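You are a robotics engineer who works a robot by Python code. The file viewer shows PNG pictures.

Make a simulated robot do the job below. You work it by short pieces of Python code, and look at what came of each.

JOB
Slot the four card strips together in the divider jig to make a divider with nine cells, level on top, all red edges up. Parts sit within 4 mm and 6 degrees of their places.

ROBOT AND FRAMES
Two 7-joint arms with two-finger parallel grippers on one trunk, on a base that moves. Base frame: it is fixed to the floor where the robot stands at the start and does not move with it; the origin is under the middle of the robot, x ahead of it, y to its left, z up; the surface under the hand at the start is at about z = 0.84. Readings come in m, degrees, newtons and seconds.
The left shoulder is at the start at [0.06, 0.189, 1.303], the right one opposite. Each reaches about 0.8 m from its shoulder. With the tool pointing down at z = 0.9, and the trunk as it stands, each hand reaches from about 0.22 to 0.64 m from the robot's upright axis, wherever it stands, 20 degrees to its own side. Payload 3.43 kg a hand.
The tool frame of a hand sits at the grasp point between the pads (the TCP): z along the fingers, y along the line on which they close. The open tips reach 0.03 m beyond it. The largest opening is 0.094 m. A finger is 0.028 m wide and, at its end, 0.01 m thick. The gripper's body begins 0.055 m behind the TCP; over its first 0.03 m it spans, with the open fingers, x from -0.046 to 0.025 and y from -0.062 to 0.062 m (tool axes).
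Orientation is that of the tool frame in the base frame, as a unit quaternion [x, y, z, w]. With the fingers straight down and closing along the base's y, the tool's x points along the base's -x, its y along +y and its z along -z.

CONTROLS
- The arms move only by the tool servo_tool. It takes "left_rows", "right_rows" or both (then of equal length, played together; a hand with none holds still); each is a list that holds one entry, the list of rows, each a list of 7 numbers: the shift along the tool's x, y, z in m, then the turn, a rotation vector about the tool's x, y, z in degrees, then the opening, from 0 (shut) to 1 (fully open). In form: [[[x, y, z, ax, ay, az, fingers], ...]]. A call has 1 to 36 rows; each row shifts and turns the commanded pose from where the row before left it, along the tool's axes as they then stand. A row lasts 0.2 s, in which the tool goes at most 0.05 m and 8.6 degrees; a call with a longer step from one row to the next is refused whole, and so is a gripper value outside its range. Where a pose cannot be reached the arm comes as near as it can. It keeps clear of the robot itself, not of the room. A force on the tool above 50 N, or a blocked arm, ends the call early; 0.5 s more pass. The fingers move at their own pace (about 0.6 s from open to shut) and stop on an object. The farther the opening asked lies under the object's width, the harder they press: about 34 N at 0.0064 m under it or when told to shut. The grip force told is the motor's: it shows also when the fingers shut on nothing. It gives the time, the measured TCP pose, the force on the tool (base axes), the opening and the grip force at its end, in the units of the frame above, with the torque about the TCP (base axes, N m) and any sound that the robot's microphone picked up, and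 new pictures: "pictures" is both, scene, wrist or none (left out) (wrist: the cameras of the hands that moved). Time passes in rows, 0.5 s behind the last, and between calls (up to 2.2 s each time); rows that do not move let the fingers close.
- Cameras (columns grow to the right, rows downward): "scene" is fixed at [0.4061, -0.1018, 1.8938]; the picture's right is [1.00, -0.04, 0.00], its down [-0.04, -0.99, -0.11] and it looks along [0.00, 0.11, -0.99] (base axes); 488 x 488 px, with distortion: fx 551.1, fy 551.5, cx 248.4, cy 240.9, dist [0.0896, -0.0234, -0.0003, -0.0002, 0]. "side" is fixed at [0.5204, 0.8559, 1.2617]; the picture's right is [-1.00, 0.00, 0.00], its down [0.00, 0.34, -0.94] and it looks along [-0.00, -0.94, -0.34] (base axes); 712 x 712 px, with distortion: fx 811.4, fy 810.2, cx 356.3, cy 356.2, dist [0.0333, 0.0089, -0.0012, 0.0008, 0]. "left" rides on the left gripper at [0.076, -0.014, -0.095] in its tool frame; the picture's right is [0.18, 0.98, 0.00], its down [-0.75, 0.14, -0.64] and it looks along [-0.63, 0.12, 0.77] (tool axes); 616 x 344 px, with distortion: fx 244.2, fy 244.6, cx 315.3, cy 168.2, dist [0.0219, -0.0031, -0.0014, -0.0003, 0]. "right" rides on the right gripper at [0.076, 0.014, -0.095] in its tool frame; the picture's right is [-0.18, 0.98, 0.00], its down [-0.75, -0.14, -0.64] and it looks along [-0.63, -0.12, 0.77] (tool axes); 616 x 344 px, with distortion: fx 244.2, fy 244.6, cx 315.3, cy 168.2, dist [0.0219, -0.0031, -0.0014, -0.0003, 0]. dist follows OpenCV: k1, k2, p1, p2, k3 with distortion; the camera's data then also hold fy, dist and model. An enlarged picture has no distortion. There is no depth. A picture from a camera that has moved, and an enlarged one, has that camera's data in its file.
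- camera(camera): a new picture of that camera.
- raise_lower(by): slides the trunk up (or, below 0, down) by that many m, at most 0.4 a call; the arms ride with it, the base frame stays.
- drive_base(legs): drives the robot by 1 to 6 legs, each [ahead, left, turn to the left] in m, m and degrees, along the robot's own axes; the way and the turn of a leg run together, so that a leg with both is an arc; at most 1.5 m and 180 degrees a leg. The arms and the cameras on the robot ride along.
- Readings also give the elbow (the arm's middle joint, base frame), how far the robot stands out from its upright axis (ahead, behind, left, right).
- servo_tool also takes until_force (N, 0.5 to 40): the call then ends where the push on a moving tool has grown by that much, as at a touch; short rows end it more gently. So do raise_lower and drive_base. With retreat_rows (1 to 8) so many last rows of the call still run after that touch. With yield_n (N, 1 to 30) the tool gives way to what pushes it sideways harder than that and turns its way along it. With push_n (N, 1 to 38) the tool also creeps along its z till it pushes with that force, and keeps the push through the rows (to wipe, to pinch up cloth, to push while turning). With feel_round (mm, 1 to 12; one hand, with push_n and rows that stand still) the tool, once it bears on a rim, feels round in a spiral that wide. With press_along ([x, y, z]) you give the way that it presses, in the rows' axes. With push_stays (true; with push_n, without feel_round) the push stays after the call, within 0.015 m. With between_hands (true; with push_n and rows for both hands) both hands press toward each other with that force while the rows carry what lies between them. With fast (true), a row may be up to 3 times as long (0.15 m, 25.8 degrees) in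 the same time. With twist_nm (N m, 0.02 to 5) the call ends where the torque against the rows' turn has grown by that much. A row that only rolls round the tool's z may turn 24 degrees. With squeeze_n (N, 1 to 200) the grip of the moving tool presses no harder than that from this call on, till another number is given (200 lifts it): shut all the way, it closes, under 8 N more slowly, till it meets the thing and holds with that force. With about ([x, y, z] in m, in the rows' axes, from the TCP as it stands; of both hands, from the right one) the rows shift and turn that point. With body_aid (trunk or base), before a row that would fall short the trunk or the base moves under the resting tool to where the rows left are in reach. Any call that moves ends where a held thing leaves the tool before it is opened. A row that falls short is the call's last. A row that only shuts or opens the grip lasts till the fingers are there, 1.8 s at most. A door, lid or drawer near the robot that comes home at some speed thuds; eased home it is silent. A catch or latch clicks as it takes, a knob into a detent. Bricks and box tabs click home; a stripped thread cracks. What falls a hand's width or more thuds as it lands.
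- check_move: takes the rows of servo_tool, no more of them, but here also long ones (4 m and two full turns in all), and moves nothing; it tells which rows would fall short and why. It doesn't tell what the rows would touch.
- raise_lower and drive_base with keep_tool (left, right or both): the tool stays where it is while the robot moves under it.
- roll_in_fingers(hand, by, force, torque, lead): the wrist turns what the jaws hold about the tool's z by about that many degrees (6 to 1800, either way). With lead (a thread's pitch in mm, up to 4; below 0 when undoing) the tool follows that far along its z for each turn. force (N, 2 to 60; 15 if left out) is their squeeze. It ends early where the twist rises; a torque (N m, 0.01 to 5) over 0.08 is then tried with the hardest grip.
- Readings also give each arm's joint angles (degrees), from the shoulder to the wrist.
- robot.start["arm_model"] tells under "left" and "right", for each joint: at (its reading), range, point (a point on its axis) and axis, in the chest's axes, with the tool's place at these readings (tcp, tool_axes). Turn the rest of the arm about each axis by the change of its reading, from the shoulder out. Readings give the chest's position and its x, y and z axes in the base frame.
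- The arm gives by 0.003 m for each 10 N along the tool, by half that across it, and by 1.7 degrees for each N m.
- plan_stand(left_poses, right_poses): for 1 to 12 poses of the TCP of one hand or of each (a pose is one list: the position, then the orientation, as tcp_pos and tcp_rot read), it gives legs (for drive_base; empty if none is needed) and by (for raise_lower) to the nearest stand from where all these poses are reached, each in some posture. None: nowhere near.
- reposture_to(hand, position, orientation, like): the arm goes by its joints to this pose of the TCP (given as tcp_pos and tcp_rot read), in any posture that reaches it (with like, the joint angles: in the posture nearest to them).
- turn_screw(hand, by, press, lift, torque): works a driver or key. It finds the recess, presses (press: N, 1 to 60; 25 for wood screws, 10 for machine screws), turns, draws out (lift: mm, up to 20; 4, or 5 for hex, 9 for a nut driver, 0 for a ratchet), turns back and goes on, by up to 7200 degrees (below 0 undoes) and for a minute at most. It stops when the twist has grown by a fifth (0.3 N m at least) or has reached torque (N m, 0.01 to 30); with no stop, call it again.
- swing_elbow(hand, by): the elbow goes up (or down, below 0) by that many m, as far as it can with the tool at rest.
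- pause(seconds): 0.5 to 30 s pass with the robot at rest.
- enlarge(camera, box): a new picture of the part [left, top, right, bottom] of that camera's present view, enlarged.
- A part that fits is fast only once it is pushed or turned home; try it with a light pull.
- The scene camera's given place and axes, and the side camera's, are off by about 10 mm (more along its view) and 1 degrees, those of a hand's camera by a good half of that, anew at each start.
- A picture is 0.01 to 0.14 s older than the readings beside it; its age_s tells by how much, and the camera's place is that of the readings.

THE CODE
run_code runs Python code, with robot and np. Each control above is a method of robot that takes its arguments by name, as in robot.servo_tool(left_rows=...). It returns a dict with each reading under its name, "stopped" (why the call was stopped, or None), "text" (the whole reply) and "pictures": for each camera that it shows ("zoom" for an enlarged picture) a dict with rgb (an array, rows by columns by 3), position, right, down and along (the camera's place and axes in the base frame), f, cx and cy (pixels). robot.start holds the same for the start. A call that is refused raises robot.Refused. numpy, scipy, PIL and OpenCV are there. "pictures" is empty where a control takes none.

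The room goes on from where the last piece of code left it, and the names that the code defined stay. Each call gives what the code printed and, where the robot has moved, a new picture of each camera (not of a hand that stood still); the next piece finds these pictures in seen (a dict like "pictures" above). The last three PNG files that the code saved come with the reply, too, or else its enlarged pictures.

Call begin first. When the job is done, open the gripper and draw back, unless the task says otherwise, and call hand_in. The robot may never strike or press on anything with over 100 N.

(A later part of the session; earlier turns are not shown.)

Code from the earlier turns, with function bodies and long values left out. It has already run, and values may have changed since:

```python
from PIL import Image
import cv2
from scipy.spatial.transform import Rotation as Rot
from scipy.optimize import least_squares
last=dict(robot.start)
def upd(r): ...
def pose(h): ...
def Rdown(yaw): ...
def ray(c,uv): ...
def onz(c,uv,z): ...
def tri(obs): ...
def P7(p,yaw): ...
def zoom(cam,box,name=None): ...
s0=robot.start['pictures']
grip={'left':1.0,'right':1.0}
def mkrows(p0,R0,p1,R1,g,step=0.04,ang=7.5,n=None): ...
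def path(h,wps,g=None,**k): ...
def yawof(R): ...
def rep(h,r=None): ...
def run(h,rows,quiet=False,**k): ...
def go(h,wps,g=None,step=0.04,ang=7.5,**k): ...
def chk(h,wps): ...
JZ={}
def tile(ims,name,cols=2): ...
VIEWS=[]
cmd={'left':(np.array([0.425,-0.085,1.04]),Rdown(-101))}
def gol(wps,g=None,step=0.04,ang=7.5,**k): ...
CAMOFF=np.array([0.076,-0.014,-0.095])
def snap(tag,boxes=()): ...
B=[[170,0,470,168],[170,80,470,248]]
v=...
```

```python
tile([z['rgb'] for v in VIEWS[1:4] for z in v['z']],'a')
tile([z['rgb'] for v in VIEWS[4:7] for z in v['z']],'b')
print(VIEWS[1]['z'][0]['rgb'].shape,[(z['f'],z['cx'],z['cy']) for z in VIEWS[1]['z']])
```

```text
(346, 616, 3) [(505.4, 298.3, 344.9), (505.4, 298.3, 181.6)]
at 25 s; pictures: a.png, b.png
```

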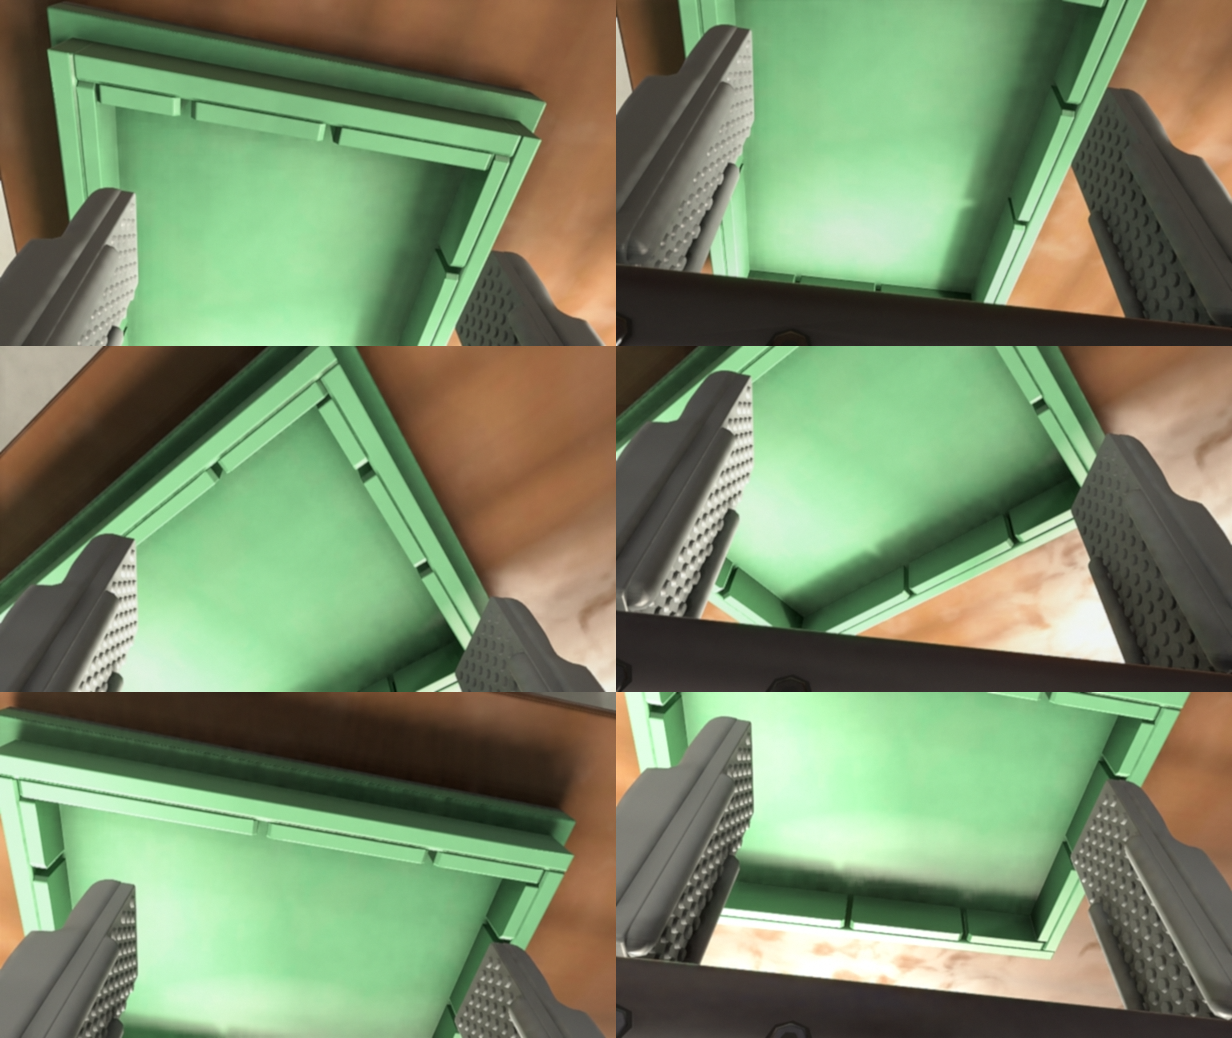

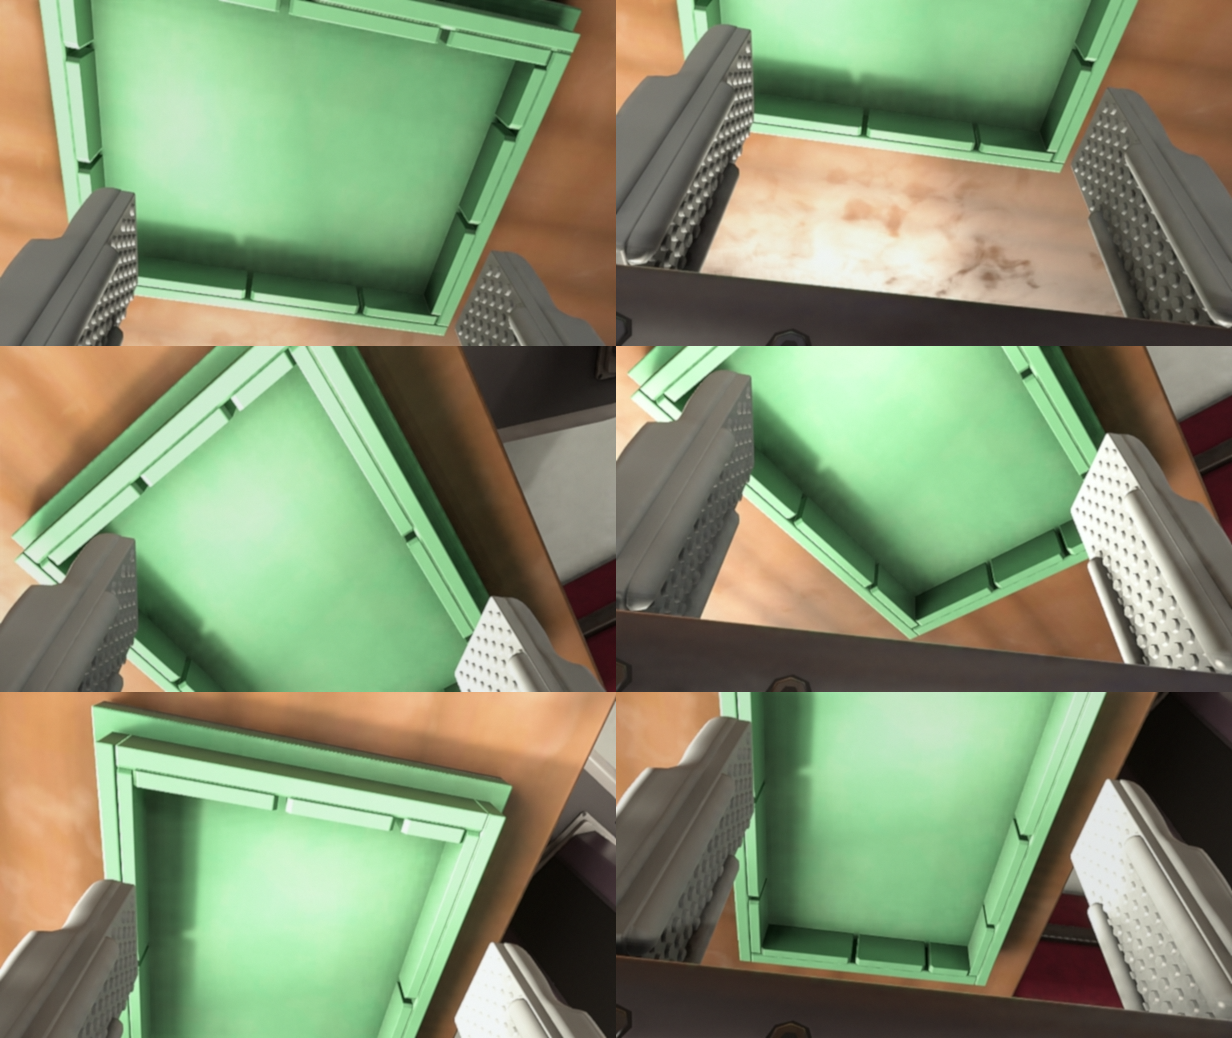

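```python
OBS=[]  # (kind, viewindex, cam dict, name, uv)
def add(kind,vi,c,d):
    for n,uv in d.items(): OBS.append((kind,vi,c,n,np.array(uv,float)))
add('scene',0,JZ['scene_nw'],dict(PNW=(101,40),WNW=(116,67),N1m=(258,124),N2m=(427,151),W1m=(123,263)))
add('scene',0,JZ['scene_ne'],dict(PNE=(430,85),WNE=(409,107),N2m=(155,103),E1m=(343,294)))
add('scene',0,JZ['scene_sw'],dict(PSW=(39,398),WSW=(61,393),W2m=(155,48),S1m=(217,378),S2m=(389,406)))
add('scene',0,JZ['scene_se'],dict(PSE=(393,439),WSE=(376,427),E2m=(387,69),S2m=(123,346)))
add('side',0,JZ['side_l'],dict(WSE=(236,92),WNE=(85,429),PNE=(43,546),S2f=(531,211),S2i=(533,127)))
add('side',0,JZ['side_r'],dict(WSW=(615,124),WNW=(609,476),PSW=(643,207),PNW=(642,601),S2f=(221,211),S1f=(430,222),S1i=(432,138)))
V=VIEWS
add('left',0,V[0]['z'][0],dict(PNW=(69,64),PNE=(503,142),WNW=(73,101),WNE=(493,176),N1i=(188,155),N2i=(311,176),E1m=(425,293)))
add('left',1,V[1]['z'][0],dict(PNW=(47,8),PNE=(546,101),WNW=(48,49),WNE=(541,139),N1i=(185,116),N2i=(327,140),E1m=(452,271)))
add('left',1,V[1]['z'][1],dict(E2m=(405,224)))
add('left',2,V[2]['z'][0],dict(W1m=(214,124),N1m=(366,123),N2m=(425,222)))
add('left',2,V[2]['z'][1],dict(E1i=(397,196),E2i=(292,248),S2m=(106,244)))
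add('left',3,V[3]['z'][0],dict(PNW=(574,128),WNW=(573,164),W2i=(259,143),W1i=(429,171),S1m=(41,181)))
add('left',3,V[3]['z'][1],dict(WNE=(436,267),E2i=(232,235),E1i=(351,247)))
add('left',4,V[4]['z'][0],dict(PNW=(581,10),WNW=(580,35),W1i=(441,42),S1m=(77,53),S2m=(86,166),N1m=(508,129),N2m=(468,225),WNE=(444,335),E2i=(249,290),E1i=(360,307)))
add('left',5,V[5]['z'][0],dict(PSE=(12,192),WSE=(16,216),S2m=(139,137),S1m=(227,60),W2m=(411,190)))
add('left',5,V[5]['z'][1],dict(WNE=(297,293)))
add('left',6,V[6]['z'][0],dict(PSE=(93,15),WSE=(97,48),PSW=(512,94),WSW=(505,126),S2i=(280,117),S1i=(396,138),W2m=(406,308)))
add('left',6,V[6]['z'][1],dict(WNE=(125,268),WNW=(368,293)))
# nominal mount of left cam
Rcs=[(v['R'].inv()*Rot.from_matrix(np.array([v['cam']['right'],v['cam']['down'],v['cam']['along']]).T)) for v in V]
RM=Rot.concatenate(Rcs).mean(); PM=np.mean([v['R'].inv().apply(v['cam']['position']-v['p']) for v in V],0);print(PM,RM.as_matrix().T)
def camR(c): return Rot.from_matrix(np.array([c['right'],c['down'],c['along']]).T)
def fuse(vs):
    # rigid offset between my commanded frame and the readings
    dR=Rot.concatenate([v['R']*v['cmd'][1].inv() for v in vs]+[camR(v['cam'])*RM.inv()*v['cmd'][1].inv() for v in vs]).mean()
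    ms=[0.5*(v['p']+v['cam']['position']-v['R'].apply(CAMOFF)) for v in vs]
    t=np.mean([m-dR.apply(v['cmd'][0]) for m,v in zip(ms,vs)],0)
    for m,v in zip(ms,vs):
        v['pf']=0.5*(dR.apply(v['cmd'][0])+t)+0.5*m; v['Rf']=Rot.concatenate([dR*v['cmd'][1],v['R'],camR(v['cam'])*RM.inv()]).mean()
    return dR,t
dR,tt=fuse(V);print(np.degrees(dR.as_rotvec()))
names=['x','y','yaw','zp','zw','pa','pb','wa','wb','ia','ib','u1','u2','v1','v2','zg']
J0=np.array([0.398,-0.197,np.radians(-11),0.855,0.877,0.095,0.125,0.087,0.117,0.072,0.102,-0.043,0.008,0.058,-0.015,0.875])
def jloc(J,n):
    d=dict(zip(names,J))
    if n[0] in 'PW' and n[1] in 'NS':
        a,b,z=(d['pa'],d['pb'],d['zp']) if n[0]=='P' else (d['wa'],d['wb'],d['zw'])
        return np.array([a*(1 if n[2]=='E' else -1),b*(1 if n[1]=='N' else -1),z])
    e={'i':0,'m':0.003,'f':0}[n[2]];z=d['zp'] if n[2]=='f' else d['zg']
    if n[0] in 'NS': return np.array([d['u'+n[1]],(d['ib']+e)*(1 if n[0]=='N' else -1),z])
    return np.array([(d['ia']+e)*(1 if n[0]=='E' else -1),d['v'+n[1]],z])
def j2w(J,q):
    q=np.array(q,float);return Rot.from_euler('z',J[2]).apply(q)+np.array([J[0],J[1],0])
def w2j(J,p): return Rot.from_euler('z',-J[2]).apply(np.array(p)-np.array([J[0],J[1],0]))
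def proj(c,o,R,P):
    q=R.inv().apply(np.array(P)-o);n=q[...,:2]/q[...,2:]
    if 'dist' in c:
        k1,k2,p1,p2,k3=c['dist'];x,y=n[...,0],n[...,1];r2=x*x+y*y;s=1+k1*r2+k2*r2*r2
        n=np.stack([x*s+2*p1*x*y+p2*(r2+2*x*x),y*s+p1*(r2+2*y*y)+2*p2*x*y],-1)
    return n*np.array([c['f'],c.get('fy',c['f'])])+np.array([c['cx'],c['cy']])
def campose(kind,E,p=None,R=None):
    e=E[kind]
    if kind=='left': return p+R.apply(CAMOFF+e[:3]),R*RM*Rot.from_rotvec(e[3:])
    c=s0[kind];return np.array(c['position'])+e[:3],camR(c)*Rot.from_rotvec(e[3:])
def unpack(x):
    J=x[:16];E=dict(left=x[16:22],scene=x[22:28],side=x[28:34]);return J,E,x[34:].reshape(-1,6)
def resid(x,show=False):
    J,E,D=unpack(x);r=[]
    for kind,vi,c,n,uv in OBS:
        if kind=='left': o,R=campose(kind,E,V[vi]['pf']+D[vi,:3],Rot.from_rotvec(D[vi,3:])*V[vi]['Rf'])
        else: o,R=campose(kind,E)
        e=proj(c,o,R,j2w(J,jloc(J,n)))-uv
        if show and np.abs(e).max()>2: print(kind,vi,n,e)
        r+=list(e/(1.0 if kind=='left' else 1.3))
    r+=list(E['left']/np.array([.004]*3+[.008]*3))
    for k in('scene','side'): r+=list(E[k]/np.array([.010]*3+[.015]*3))
    r+=list((D/np.array([.0005]*3+[.002]*3)).ravel())
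    return np.array(r)
x0=np.concatenate([J0,np.zeros(18+6*len(V))])
sol=least_squares(resid,x0,loss='soft_l1',x_scale=0.01)
J,E,D=unpack(sol.x);resid(sol.x,True)
sd=np.sqrt(np.diag(np.linalg.inv(sol.jac.T@sol.jac)))
for n,a_,s in zip(names,J,sd): print(n,'%.4f %.4f'%(a_,s))
print(np.degrees(J[2]),E,sd[16:34],D*1e3,np.std(sol.fun),sep='\n')
```

```text
[ 0.0759 -0.0141 -0.095 ] [[ 0.1847  0.9828  0.0006]
 [-0.7531  0.1419 -0.6425]
 [-0.6315  0.1182  0.7663]]
[ 0.1706  0.0229 -0.106 ]
scene 0 W1m [-2.0687  1.4103]
scene 0 E1m [2.3951 0.8489]
scene 0 E2m [2.7337 0.1294]
side 0 PSW [ 0.1256 -2.3219]
left 2 W1m [2.6188 0.0891]
left 2 E1i [-0.5835 -3.5462]
left 2 E2i [-1.0576 -2.775 ]
left 2 S2m [0.8037 3.9632]
left 3 PNW [2.0168 1.048 ]
left 3 E2i [-0.0523 -5.7548]
left 3 E1i [-1.022  -4.5923]
left 4 S1m [-2.8952  0.1202]
left 4 N1m [3.9267 3.0758]
left 4 N2m [4.457  1.3462]
left 4 E1i [ 2.1956 -1.7445]
left 5 S1m [2.6923 0.7071]
left 6 W2m [3.0334 0.6812]
x 0.3983 0.0003
y -0.1948 0.0003
yaw -0.1827 0.0059
zp 0.8588 0.0045
zw 0.8827 0.0044
pa 0.0948 0.0006
pb 0.1247 0.0008
wa 0.0868 0.0006
wb 0.1168 0.0008
ia 0.0730 0.0005
ib 0.1031 0.0007
u1 -0.0419 0.0003
u2 0.0101 0.0002
v1 0.0577 0.0005
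v2 -0.0141 0.0003
zg 0.8813 0.0044
-10.467896567784614
{'left': array([-0.0047, -0.0021,  0.0016,  0.0081, -0.0037,  0.009 ]), 'scene': array([-0.0007, -0.0019,  0.0057,  0.0041, -0.0021, -0.0128]), 'side': array([-0.0031, -0.0012,  0.0033, -0.0085,  0.0038,  0.0107])}
[0.0013 0.0012 0.004  0.003  0.0044 0.005  0.0059 0.0058 0.0061 0.0056 0.0057 0.006  0.0062 0.0068 0.0042 0.0013 0.0056 0.0025]
[[ 0.2408 -0.1857 -0.213  -0.4561 -0.7589  0.3101]
 [-0.1328  0.217  -0.5382  0.2928  0.4953 -0.1651]
 [-0.1549 -0.5631 -1.7929 -0.6852  1.6038  0.1209]
 [-0.0942 -0.0259  0.1761  0.5989  0.8244 -1.1165]
 [-0.1756  0.2967  0.986   0.9407  0.3984  1.3002]
 [ 0.2287  0.6175  0.0923  1.4298 -1.1643 -4.2494]
 [ 0.1222 -0.3066  0.4188 -0.5226 -0.2831  1.2555]]
1.1584208020145597
at 25 s; pictures: none, as the robot has not moved
```

```python
def look(target,yaw,tilt,dist):
    R=Rdown(yaw)*Rot.from_euler('y',tilt,degrees=True)
    dv=np.array([-np.sin(np.radians(24)),0.04,np.cos(np.radians(24))])
    return np.array(target)-dist*R.apply(dv)-R.apply(CAMOFF),R
jc=[0.398,-0.195,0.88]
plan=[('j8',*look(jc,60,25,0.28)),('j9',*look(jc,-30,25,0.28)),('j10',*look(jc,-100,-20,0.32)),('r1',np.array([0.675,0.29,1.02]),Rdown(-100.7)),('r2',np.array([0.60,0.23,1.02]),Rdown(-11)),('r3',np.array([0.655,0.14,1.02]),Rdown(79.3))]
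for t,p,R in plan: print(t,p,R.apply([0,0,1]))
chk('left',[(p,R) for t,p,R in plan[:4]])
```

```text
j8 [ 0.4124 -0.1645  1.0417] [-0.2113 -0.366  -0.9063]
j9 [ 0.4285 -0.2094  1.0417] [-0.366   0.2113 -0.9063]
j10 [ 0.4197 -0.0786  1.0469] [-0.0594 -0.3368 -0.9397]
r1 [0.675 0.29  1.02 ] [ 0.  0. -1.]
r2 [0.6  0.23 1.02] [ 0.  0. -1.]
r3 [0.655 0.14  1.02 ] [ 0.  0. -1.]
every row is in reach
at 25 s; pictures: scene, side
```

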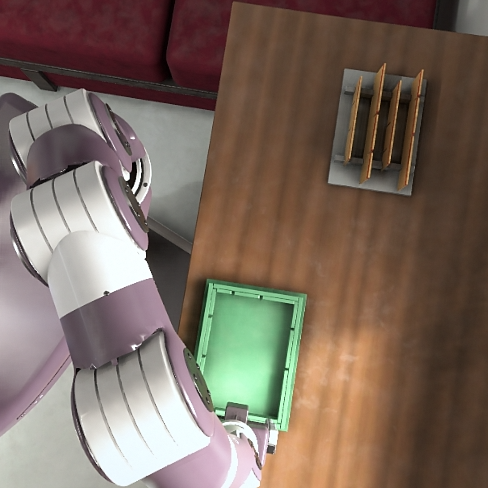

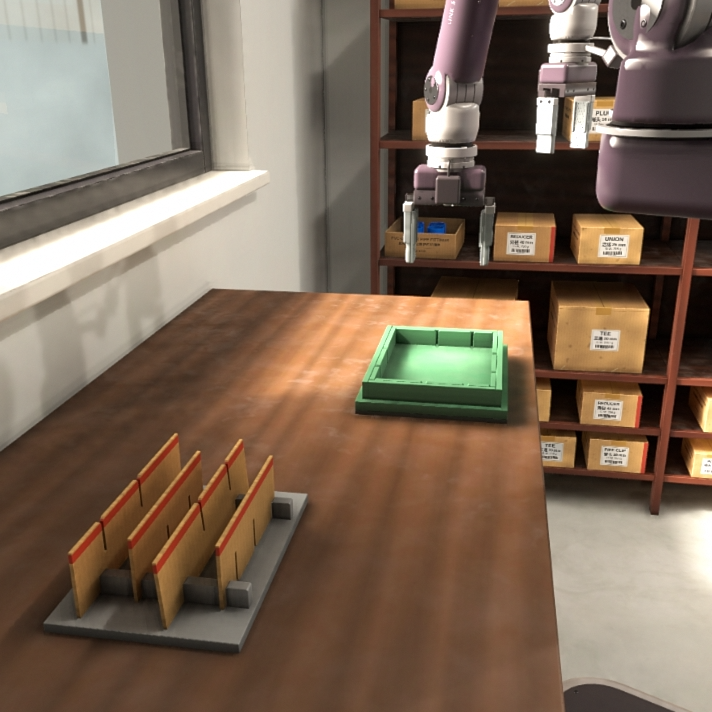

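```python
RZ={}
RZ['scene_n']=zoom('scene',[338,56,428,146]);RZ['scene_s']=zoom('scene',[326,110,416,200])
RZ['side_a']=zoom('side',[40,520,180,660]);RZ['side_b']=zoom('side',[140,520,280,660]);RZ['side_c']=zoom('side',[165,420,315,570])
B=[[150,0,470,179],[150,70,470,249]]
for t,p,R in plan:
    if t=='r1': gol([([0.55,0.1,1.06],-100.7)],quiet=True)
    gol([(p,R)],quiet=True);v=snap(t,B)
tile([z['rgb'] for v in VIEWS[7:10] for z in v['z']],'a')
tile([z['rgb'] for v in VIEWS[10:13] for z in v['z']],'b')
tile([RZ['scene_n']['rgb'],RZ['scene_s']['rgb']],'c')
```

```text
j8 read-cmd [-0.1838  2.4865 -1.0391] cam-cmd [ 0.7592  1.8044 -0.7262] rot [-0.1252 -0.0146 -0.1295] chest [0.0662, -0.0523, 1.3061]
j9 read-cmd [-0.2135  0.9838  0.7609] cam-cmd [-0.0442  0.0462  2.5187] rot [ 0.0678 -0.1407 -0.0654] chest [0.0664, -0.0529, 1.3097]
j10 read-cmd [-0.1386  1.5247  1.0885] cam-cmd [0.0074 3.9498 1.3001] rot [-0.0931  0.2499  0.1519] chest [0.0664, -0.0511, 1.3016]
r1 read-cmd [ 3.8  1.3 -0.5] cam-cmd [ 3.3229  1.838  -0.9818] rot [-0.2344  0.1033 -0.3343] chest [0.0662, -0.0511, 1.3032]
r2 read-cmd [0.4 1.8 0.5] cam-cmd [0.9837 2.0763 0.2461] rot [ 0.011   0.1141 -0.136 ] chest [0.0657, -0.0515, 1.3032]
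r3 read-cmd [-0.5  1.6 -1.2] cam-cmd [-0.3126  1.3765  0.2   ] rot [ 0.     0.    -0.173] chest [0.066, -0.0519, 1.3032]
at 45 s; pictures: scene, left, side, a.png, b.png, c.png
```

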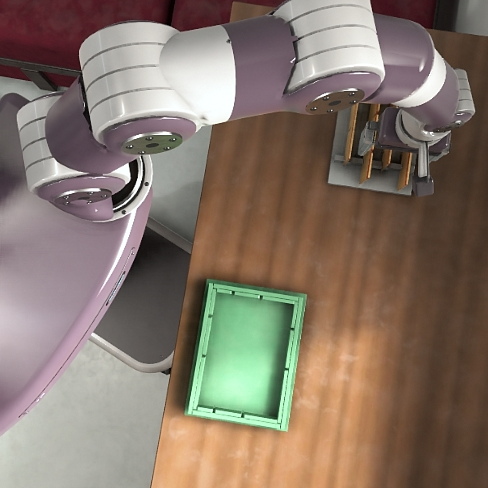

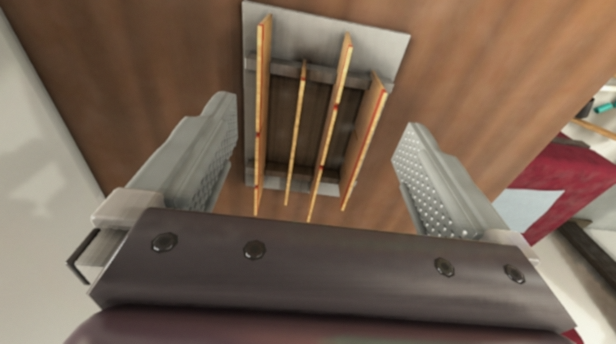

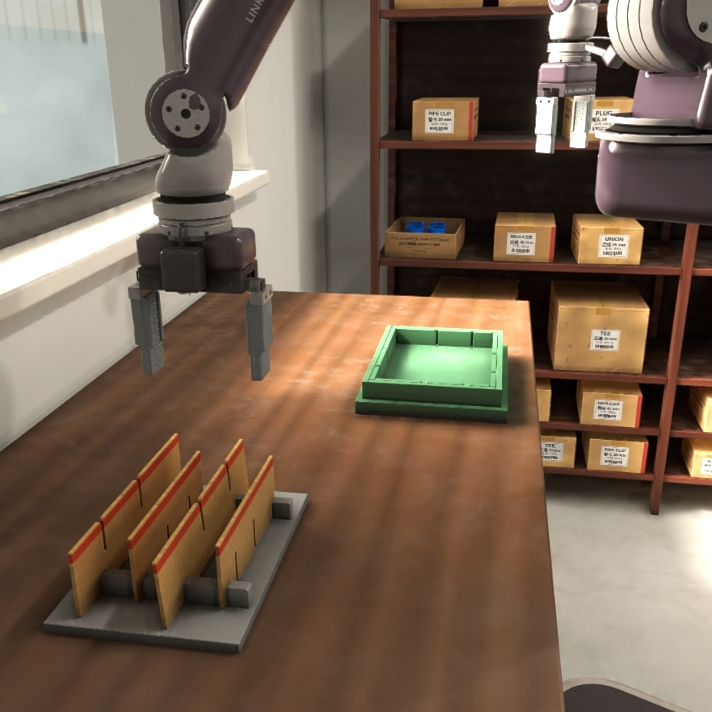

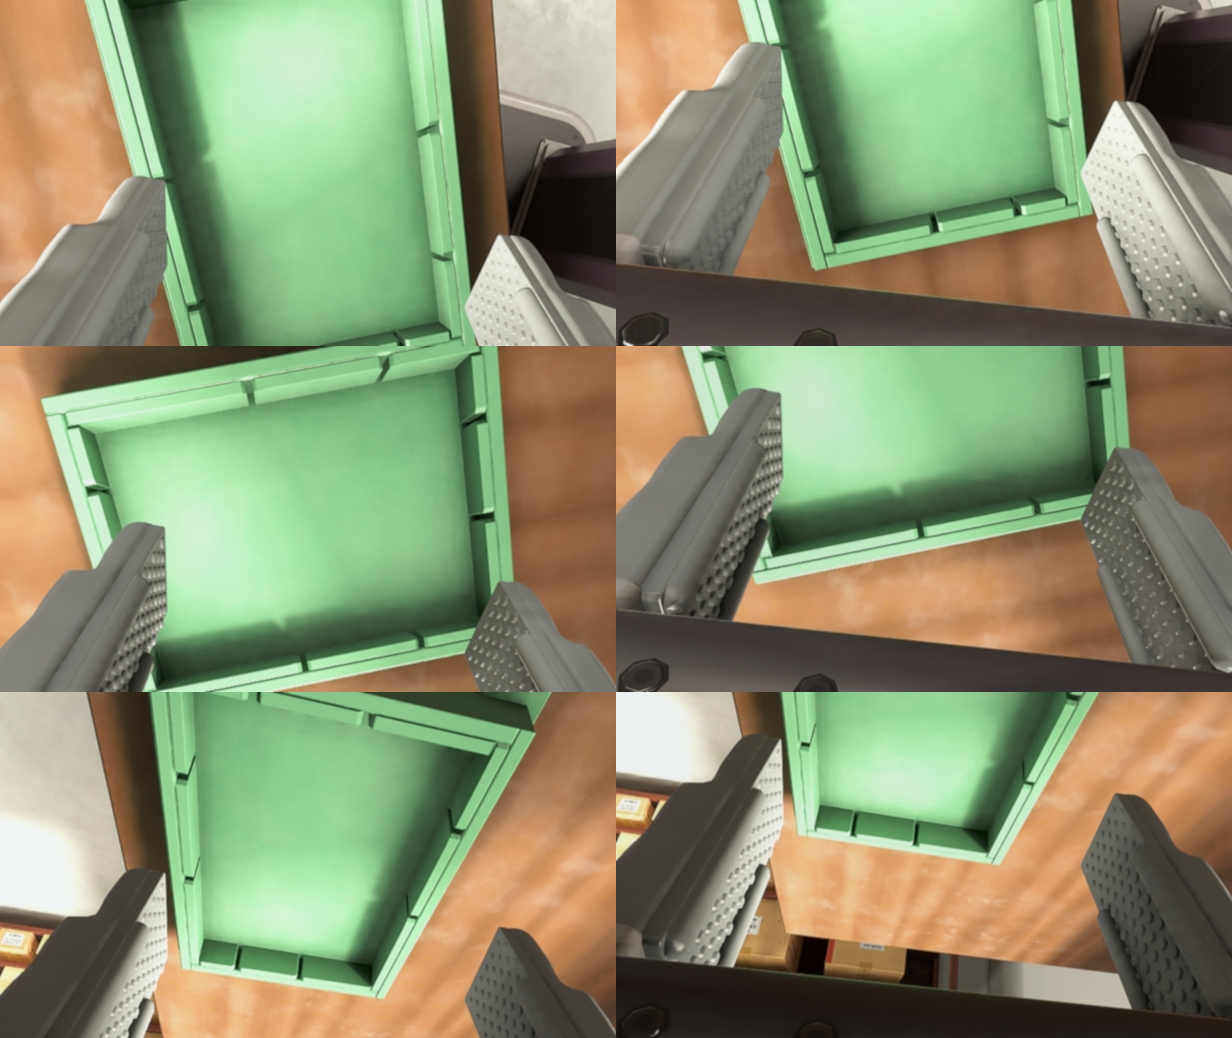

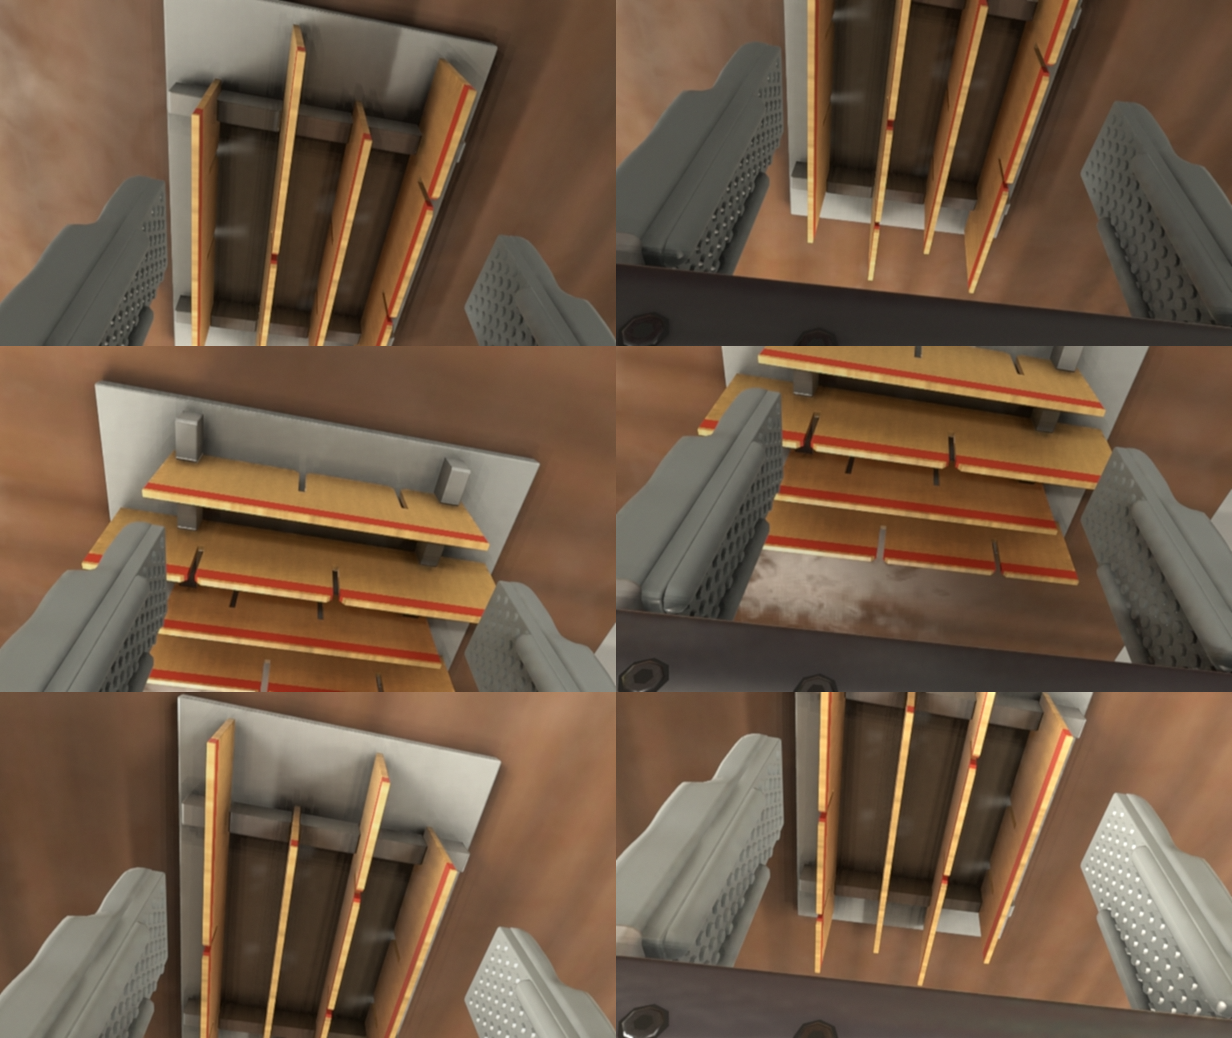

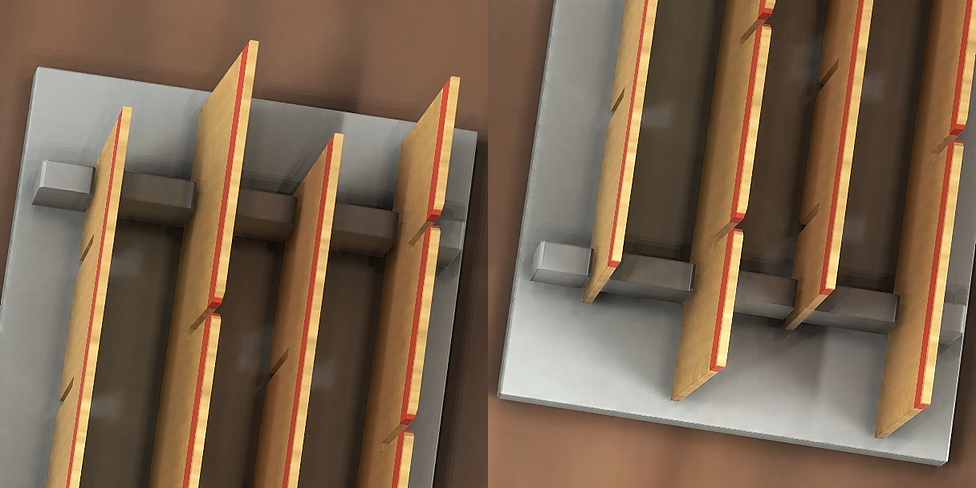

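```python
tile([RZ['side_a']['rgb']],'a',1);tile([RZ['side_b']['rgb']],'b',1);tile([RZ['side_c']['rgb']],'c',1)
```

```text
at 45 s; pictures: a.png, b.png, c.png
```

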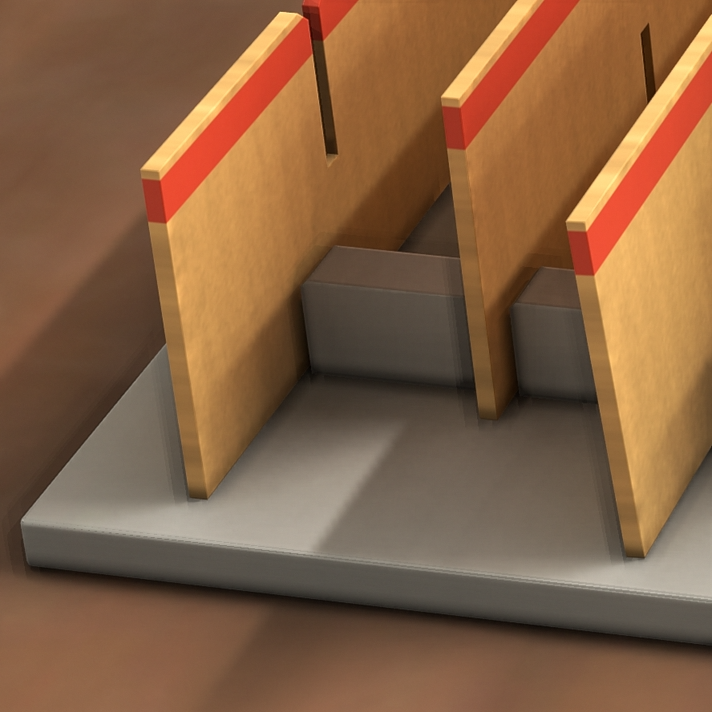

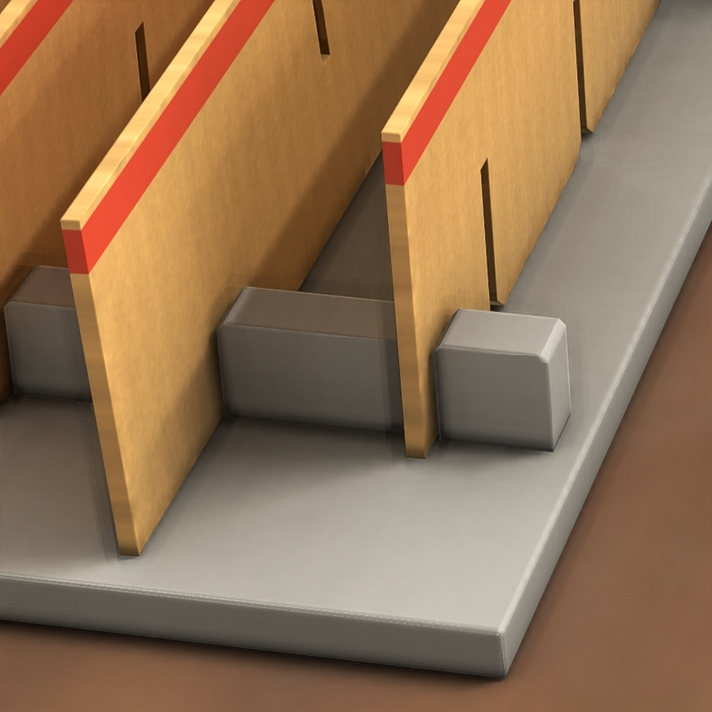

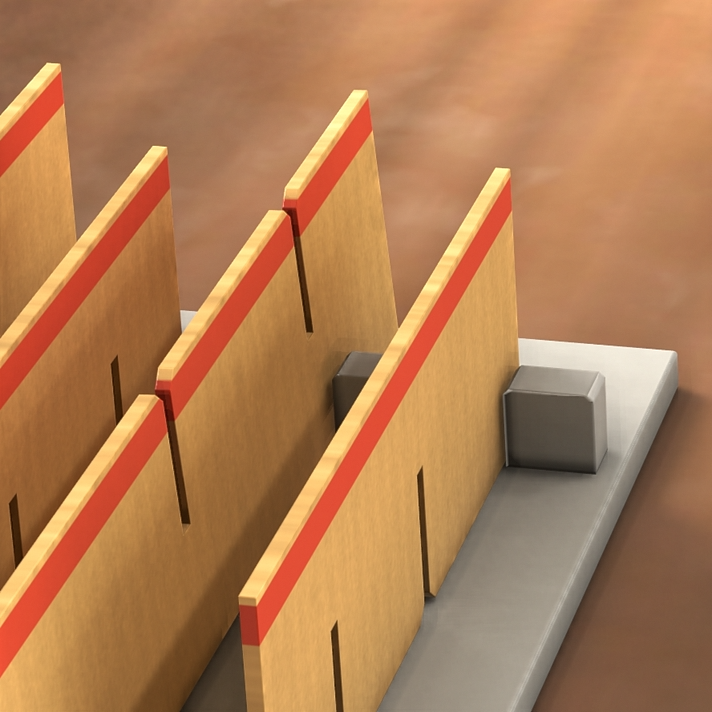

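```python
add('left',7,V[7]['z'][1],dict(WNE=(198,270),WNW=(475,214),N2m=(320,228),N1m=(404,212),E1m=(194,172),W1m=(446,121)))
add('left',8,V[8]['z'][0],dict(WSW=(42,53),W2m=(248,39),W1m=(386,16),S1m=(93,143),N1m=(480,71),N2m=(489,171)))
add('left',8,V[8]['z'][1],dict(WSE=(140,238),E2m=(304,190),E1m=(422,167)))
add('left',9,V[9]['z'][0],dict(WNE=(536,40),WSW=(182,276),WSE=(384,306),N2i=(365,33),W1m=(182,87),E1m=(458,138)))
def addr(kind,vi,c,d): add(kind,vi,c,{'r'+k:v for k,v in d.items()})
addr('side',0,RZ['side_a'],{'L2+':(151,170),'L2+b':(199,498),'S2+':(452,99),'S2+b':(488,419),'L1+':(577,222),'L1+b':(635,558),'b2':(22,521)})
addr('side',0,RZ['side_b'],{'S1+':(392,134),'S1+b':(417,458),'b1':(505,630)})
addr('side',0,RZ['side_c'],{'L2-':(54,64),'S2-':(160,147),'L1-':(360,90),'S1-':(504,169),'S1+':(249,598),'b3':(677,352)})
addr('scene',0,RZ['scene_n'],{'S1+':(127,107),'L1+':(254,41),'S2+':(338,134),'L2+':(456,77),'b1':(37,67),'b2':(478,131),'L1a':(216,306),'L2a':(437,218),'L2b':(410,423)})
addr('scene',0,RZ['scene_s'],{'S1-':(128,262),'L1-':(233,366),'S2-':(342,289),'L2-':(437,404),'b3':(11,394),'b4':(458,461),'L1a':(279,16),'L2b':(470,133)})
addr('left',10,V[10]['z'][0],{'S1+':(197,114),'L1+':(301,51),'S2+':(367,139),'L2+':(471,93),'b2':(498,46),'L1+b':(296,26),'L2+b':(444,60),'S1+b':(217,81),'S2+b':(360,102)})
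addr('left',10,V[10]['z'][1],{'S1-':(194,243),'L1-':(255,280),'S2-':(311,254),'L2-':(356,293),'b3':(174,213)})
addr('left',11,V[11]['z'][0],{'b3':(95,37),'b1':(540,117),'S1-':(143,149),'S1+':(488,201),'L1-':(83,219),'S2+':(441,321),'L1a':(335,256)})
addr('left',11,V[11]['z'][1],{'L2+':(461,236),'L2a':(382,227),'L2b':(264,214)})
addr('left',12,V[12]['z'][0],{'L2-':(212,51),'S2-':(294,154),'L1-':(386,89),'S1-':(452,177),'b3':(501,70),'b4':(179,4)})
addr('left',12,V[12]['z'][1],{'L2+':(202,280),'S2+':(260,261),'L1+':(304,293),'S1+':(371,271)})
dR,tt=fuse(V);print(np.degrees(dR.as_rotvec()))
RN=sorted({o[3] for o in OBS if o[3][0]=='r'})
P0=np.array([tri([(o[2],o[4]) for o in OBS if o[3]==n])[0] for n in RN])
NV=len(V)
def unpack(x):
    J=x[:16];E=dict(left=x[16:22],scene=x[22:28],side=x[28:34]);return J,E,x[34:34+6*NV].reshape(-1,6),dict(zip(RN,x[34+6*NV:].reshape(-1,3)))
def resid(x,show=False):
    J,E,D,PP=unpack(x);r=[];cp={}
    for kind,vi,c,n,uv in OBS:
        if (kind,vi) not in cp:
            if kind=='left': o,R=campose(kind,E,V[vi]['pf']+D[vi,:3],Rot.from_rotvec(D[vi,3:])*V[vi]['Rf'])
            else: o,R=campose(kind,E)
            cp[kind,vi]=o,R
        o,R=cp[kind,vi]
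        e=proj(c,o,R,PP[n] if n[0]=='r' else j2w(J,jloc(J,n)))-uv
        if show and np.abs(e).max()>2.5: print(kind,vi,n,e)
        r+=list(e/((1.0 if kind=='left' else 1.3)*(2 if n[-1] in 'mi' and kind=='left' else 1)))
    r+=list(E['left']/np.array([.004]*3+[.008]*3))
    for k in('scene','side'): r+=list(E[k]/np.array([.010]*3+[.015]*3))
    r+=list((D/np.array([.0006]*3+[.002]*3)).ravel())
    return np.array(r)
x0=np.concatenate([sol.x[:34],np.zeros(6*NV),P0.ravel()])
sol=least_squares(resid,x0,loss='soft_l1',x_scale=0.01,max_nfev=40)
J,E,D,PP=unpack(sol.x);resid(sol.x,True)
sd=np.sqrt(np.diag(np.linalg.inv(sol.jac.T@sol.jac)))
for n,a_,s in zip(names,J,sd): print(n,'%.4f %.4f'%(a_,s))
print(np.degrees(J[2]),E,sd[16:34],D*1e3,np.std(sol.fun),sep='\n')
for k,v in PP.items(): print(k,v)
for s in ('S1','L1','S2','L2'):
    a_,b_=PP['r'+s+'+'],PP['r'+s+'-'];d=a_-b_
    print(s,'mid',(a_+b_)/2,'len',np.linalg.norm(d),'yaw',np.degrees(np.arctan2(-d[0],d[1])),'up',a_-PP['r'+s+'+b'])
```

```text
[ 0.0716  0.037  -0.1172]
side 0 PSW [-0.2097 -2.5157]
left 2 W1m [3.3399 0.595 ]
left 2 E1i [-1.3581 -5.2842]
left 2 E2i [-1.4609 -4.5386]
left 2 S2m [1.0937 2.8011]
left 3 E2i [-0.1311 -6.4569]
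left 3 E1i [-1.0739 -5.543 ]
left 4 S1m [-3.7626  0.3248]
left 4 N1m [4.0384 3.3446]
left 4 N2m [4.3796 1.5156]
left 5 S2m [2.8386 1.1943]
left 5 S1m [3.8171 1.3232]
left 6 W2m [2.7415 0.641 ]
left 7 W1m [0.7855 2.821 ]
left 8 E2m [ 1.0571 -3.7318]
left 8 E1m [-0.624  -4.0914]
x 0.3988 0.0003
y -0.1949 0.0003
yaw -0.1831 0.0013
zp 0.8610 0.0013
zw 0.8849 0.0013
pa 0.0946 0.0002
pb 0.1245 0.0002
wa 0.0867 0.0002
wb 0.1167 0.0002
ia 0.0728 0.0003
ib 0.1029 0.0002
u1 -0.0419 0.0002
u2 0.0101 0.0002
v1 0.0578 0.0003
v2 -0.0140 0.0003
zg 0.8834 0.0013
-10.491560808215207
{'left': array([-0.0041, -0.003 ,  0.0001,  0.0041, -0.0005,  0.011 ]), 'scene': array([ 0.0043,  0.0036,  0.0055, -0.0016, -0.0063, -0.0123]), 'side': array([-0.0021, -0.0026,  0.0054, -0.0088,  0.0043,  0.0111])}
[0.0005 0.0007 0.0013 0.002  0.0022 0.0017 0.0037 0.0029 0.0017 0.0027 0.0036 0.0012 0.0014 0.0013 0.0017 0.001  0.0014 0.0013]
[[ 0.2845 -0.1806 -0.1475 -0.2856 -0.4544  0.0195]
 [-0.1014  0.0644 -0.2377  0.2133  0.3474 -0.3821]
 [-0.2068 -0.3447 -0.4908 -0.344   0.8472  0.0528]
 [ 0.0434 -0.0078  0.3209  0.6141  0.0714 -1.1991]
 [-0.2168  0.1922  0.5297  0.3893  0.2682  1.0764]
 [ 0.5232  0.1582  0.2676  0.5631 -1.0915 -3.2332]
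 [ 0.5084 -0.4152  0.4019 -1.1514 -0.8196  1.0423]
 [-0.2681  0.2526 -0.1697  0.201   0.4963  0.5023]
 [ 0.0161  0.1619 -0.1379  0.227   0.0133  0.8135]
 [-0.6241  0.0466 -0.187  -0.3857  0.878   0.2035]
 [ 0.6531  0.0053 -0.2932  0.082  -0.6073 -0.3955]
 [-0.2255 -0.1136 -0.0373  0.4914 -0.5014 -0.6628]
 [-0.1656  0.0893  0.2468 -0.4029  0.5941  0.041 ]]
0.6961071352895746
rL1+ [0.6691 0.3296 0.9106]
rL1+b [0.6658 0.3297 0.8501]
rL1- [0.63   0.1171 0.9103]
rL1a [0.6509 0.2364 0.9133]
rL2+ [0.7368 0.3144 0.9105]
rL2+b [0.7375 0.314  0.8502]
rL2- [0.6974 0.1026 0.9104]
rL2a [0.7278 0.2657 0.9098]
rL2b [0.7142 0.195  0.9103]
rS1+ [0.6249 0.3076 0.9104]
rS1+b [0.6251 0.3065 0.8498]
rS1- [0.5967 0.1539 0.9102]
rS2+ [0.696  0.2962 0.9106]
rS2+b [0.6969 0.2951 0.8501]
rS2- [0.6679 0.1424 0.9103]
rb1 [0.606  0.3482 0.8505]
rb2 [0.7631 0.3196 0.8506]
rb3 [0.5644 0.1229 0.8499]
rb4 [0.7201 0.0932 0.8538]
S1 mid [0.6108 0.2307 0.9103] len 0.15624803682631397 yaw -10.380722274918767 up [-0.0002  0.0011  0.0606]
L1 mid [0.6496 0.2233 0.9104] len 0.21610545660318156 yaw -10.408446257171295 up [ 0.0033 -0.0001  0.0604]
S2 mid [0.6819 0.2193 0.9104] len 0.15635826019700497 yaw -10.338517037143244 up [-0.0009  0.0011  0.0605]
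L2 mid [0.7171 0.2085 0.9105] len 0.21544557662592734 yaw -10.5338404315888 up [-0.0006  0.0004  0.0603]
at 45 s; pictures: none, as the robot has not moved
```

```python
cmd['left']=(dR.apply(cmd['left'][0])+tt,dR*cmd['left'][1])
RY=-10.42;nn=np.array([np.cos(np.radians(RY)),np.sin(np.radians(RY)),0]);ll=np.array([-nn[1],nn[0],0])
MID={s:(PP['r'+s+'+']+PP['r'+s+'-'])/2 for s in ('S1','L1','S2','L2')}
for s in MID: print(s,MID[s]@nn,PP['r'+s+'+b']@nn,MID[s]@ll)
# slot positions of short strips
def cray(kind,c,uv,p=None,R=None):
    o,Rc=campose(kind,E,p,R);c2=dict(c);M=Rc.as_matrix();c2.update(position=o,right=M[:,0],down=M[:,1],along=M[:,2]);return ray(c2,uv)
def onplane(ov,p0,n):
    o,v=ov;return o+v*((p0-o)@n)/(v@n)
for s,uvs in dict(S1=[(302,144),(405,161)],S2=[(233,260),(320,272)]).items():
    for uv in uvs:
        q=onplane(cray('left',V[11]['z'][0],uv,V[11]['pf'],V[11]['Rf']),MID[s]-0.0015*nn,nn);print(s,'slot along',(q-MID[s])@ll,'z',q[2])
gL1=MID['L1']-0.0022*nn
gol([([gL1[0],gL1[1],0.99],RY+90)],g=0.21)
gol([([gL1[0],gL1[1],0.947],RY+90)],step=0.02)
v=snap('g1',[[190,0,450,145],[220,90,420,202]])
def overlay(c,kind,segs,p=None,R=None,col=(0,255,255),img=None,s=2):
    o,Rc=campose(kind,E,p,R)
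    im=cv2.resize(c['rgb'],None,fx=s,fy=s,interpolation=cv2.INTER_CUBIC) if img is None else img
    for a_,b_ in segs:
        u=(proj(c,o,Rc,np.array([a_,b_]))+0.5)*s-0.5
        if np.abs(u).max()<1e5: cv2.line(im,tuple(np.round(u[0]*8).astype(int).tolist()),tuple(np.round(u[1]*8).astype(int).tolist()),col,1,cv2.LINE_AA,3)
    return im
rs=[(PP['r'+s+'+'],PP['r'+s+'-']) for s in MID]
p,R=cmd['left']
ims=[overlay(z,'left',rs,p,R) for z in v['z']]
ts=[(p+R.apply([-0.014,y,0.03]),p+R.apply([0.014,y,0.03])) for y in (-last['left_gripper_width']/2,last['left_gripper_width']/2)]
ims=[overlay(z,'left',ts,p,R,(255,0,255),im) for z,im in zip(v['z'],ims)]
tile(ims,'a',1)
```

```text
S1 0.5590036789834452 0.5593701632717615 0.3373865695297623
L1 0.5984495697354574 0.5952112771620375 0.3371441303875543
S2 0.6310243757388896 0.6320063692531149 0.33901580643031504
L2 0.6675753812885351 0.6685032124699032 0.3347654576916427
S1 slot along -0.009817806784598105 z 0.8796387410052976
S1 slot along 0.04255788183797621 z 0.8797945486481703
S2 slot along -0.04147516057586174 z 0.8801365227985809
S2 slot along 0.009640477691329431 z 0.8804360107150428
left t 46.6 p [0.6465 0.2215 0.9898] yaw 79.13 z [-0.0018 -0.0041 -1.    ] F [0.0, -1.2, -0.2] T [0.0, 0.01, -0.01] w 0.0199 0.1 stop None
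left t 47.7 p [0.6476 0.2248 0.9467] yaw 79.70 z [-0.0059 -0.0023 -1.    ] F [0.8, -0.5, -0.5] T [-0.02, 0.0, 0.02] w 0.0199 0.1 stop None
g1 read-cmd [ 0.3068  0.8551 -0.3   ] cam-cmd [ 0.4629  0.6141 -0.4754] rot [-0.1319  0.3374  0.1191] chest [0.0661, -0.0515, 1.3032]
at 48 s; pictures: scene, left, side, a.png
```

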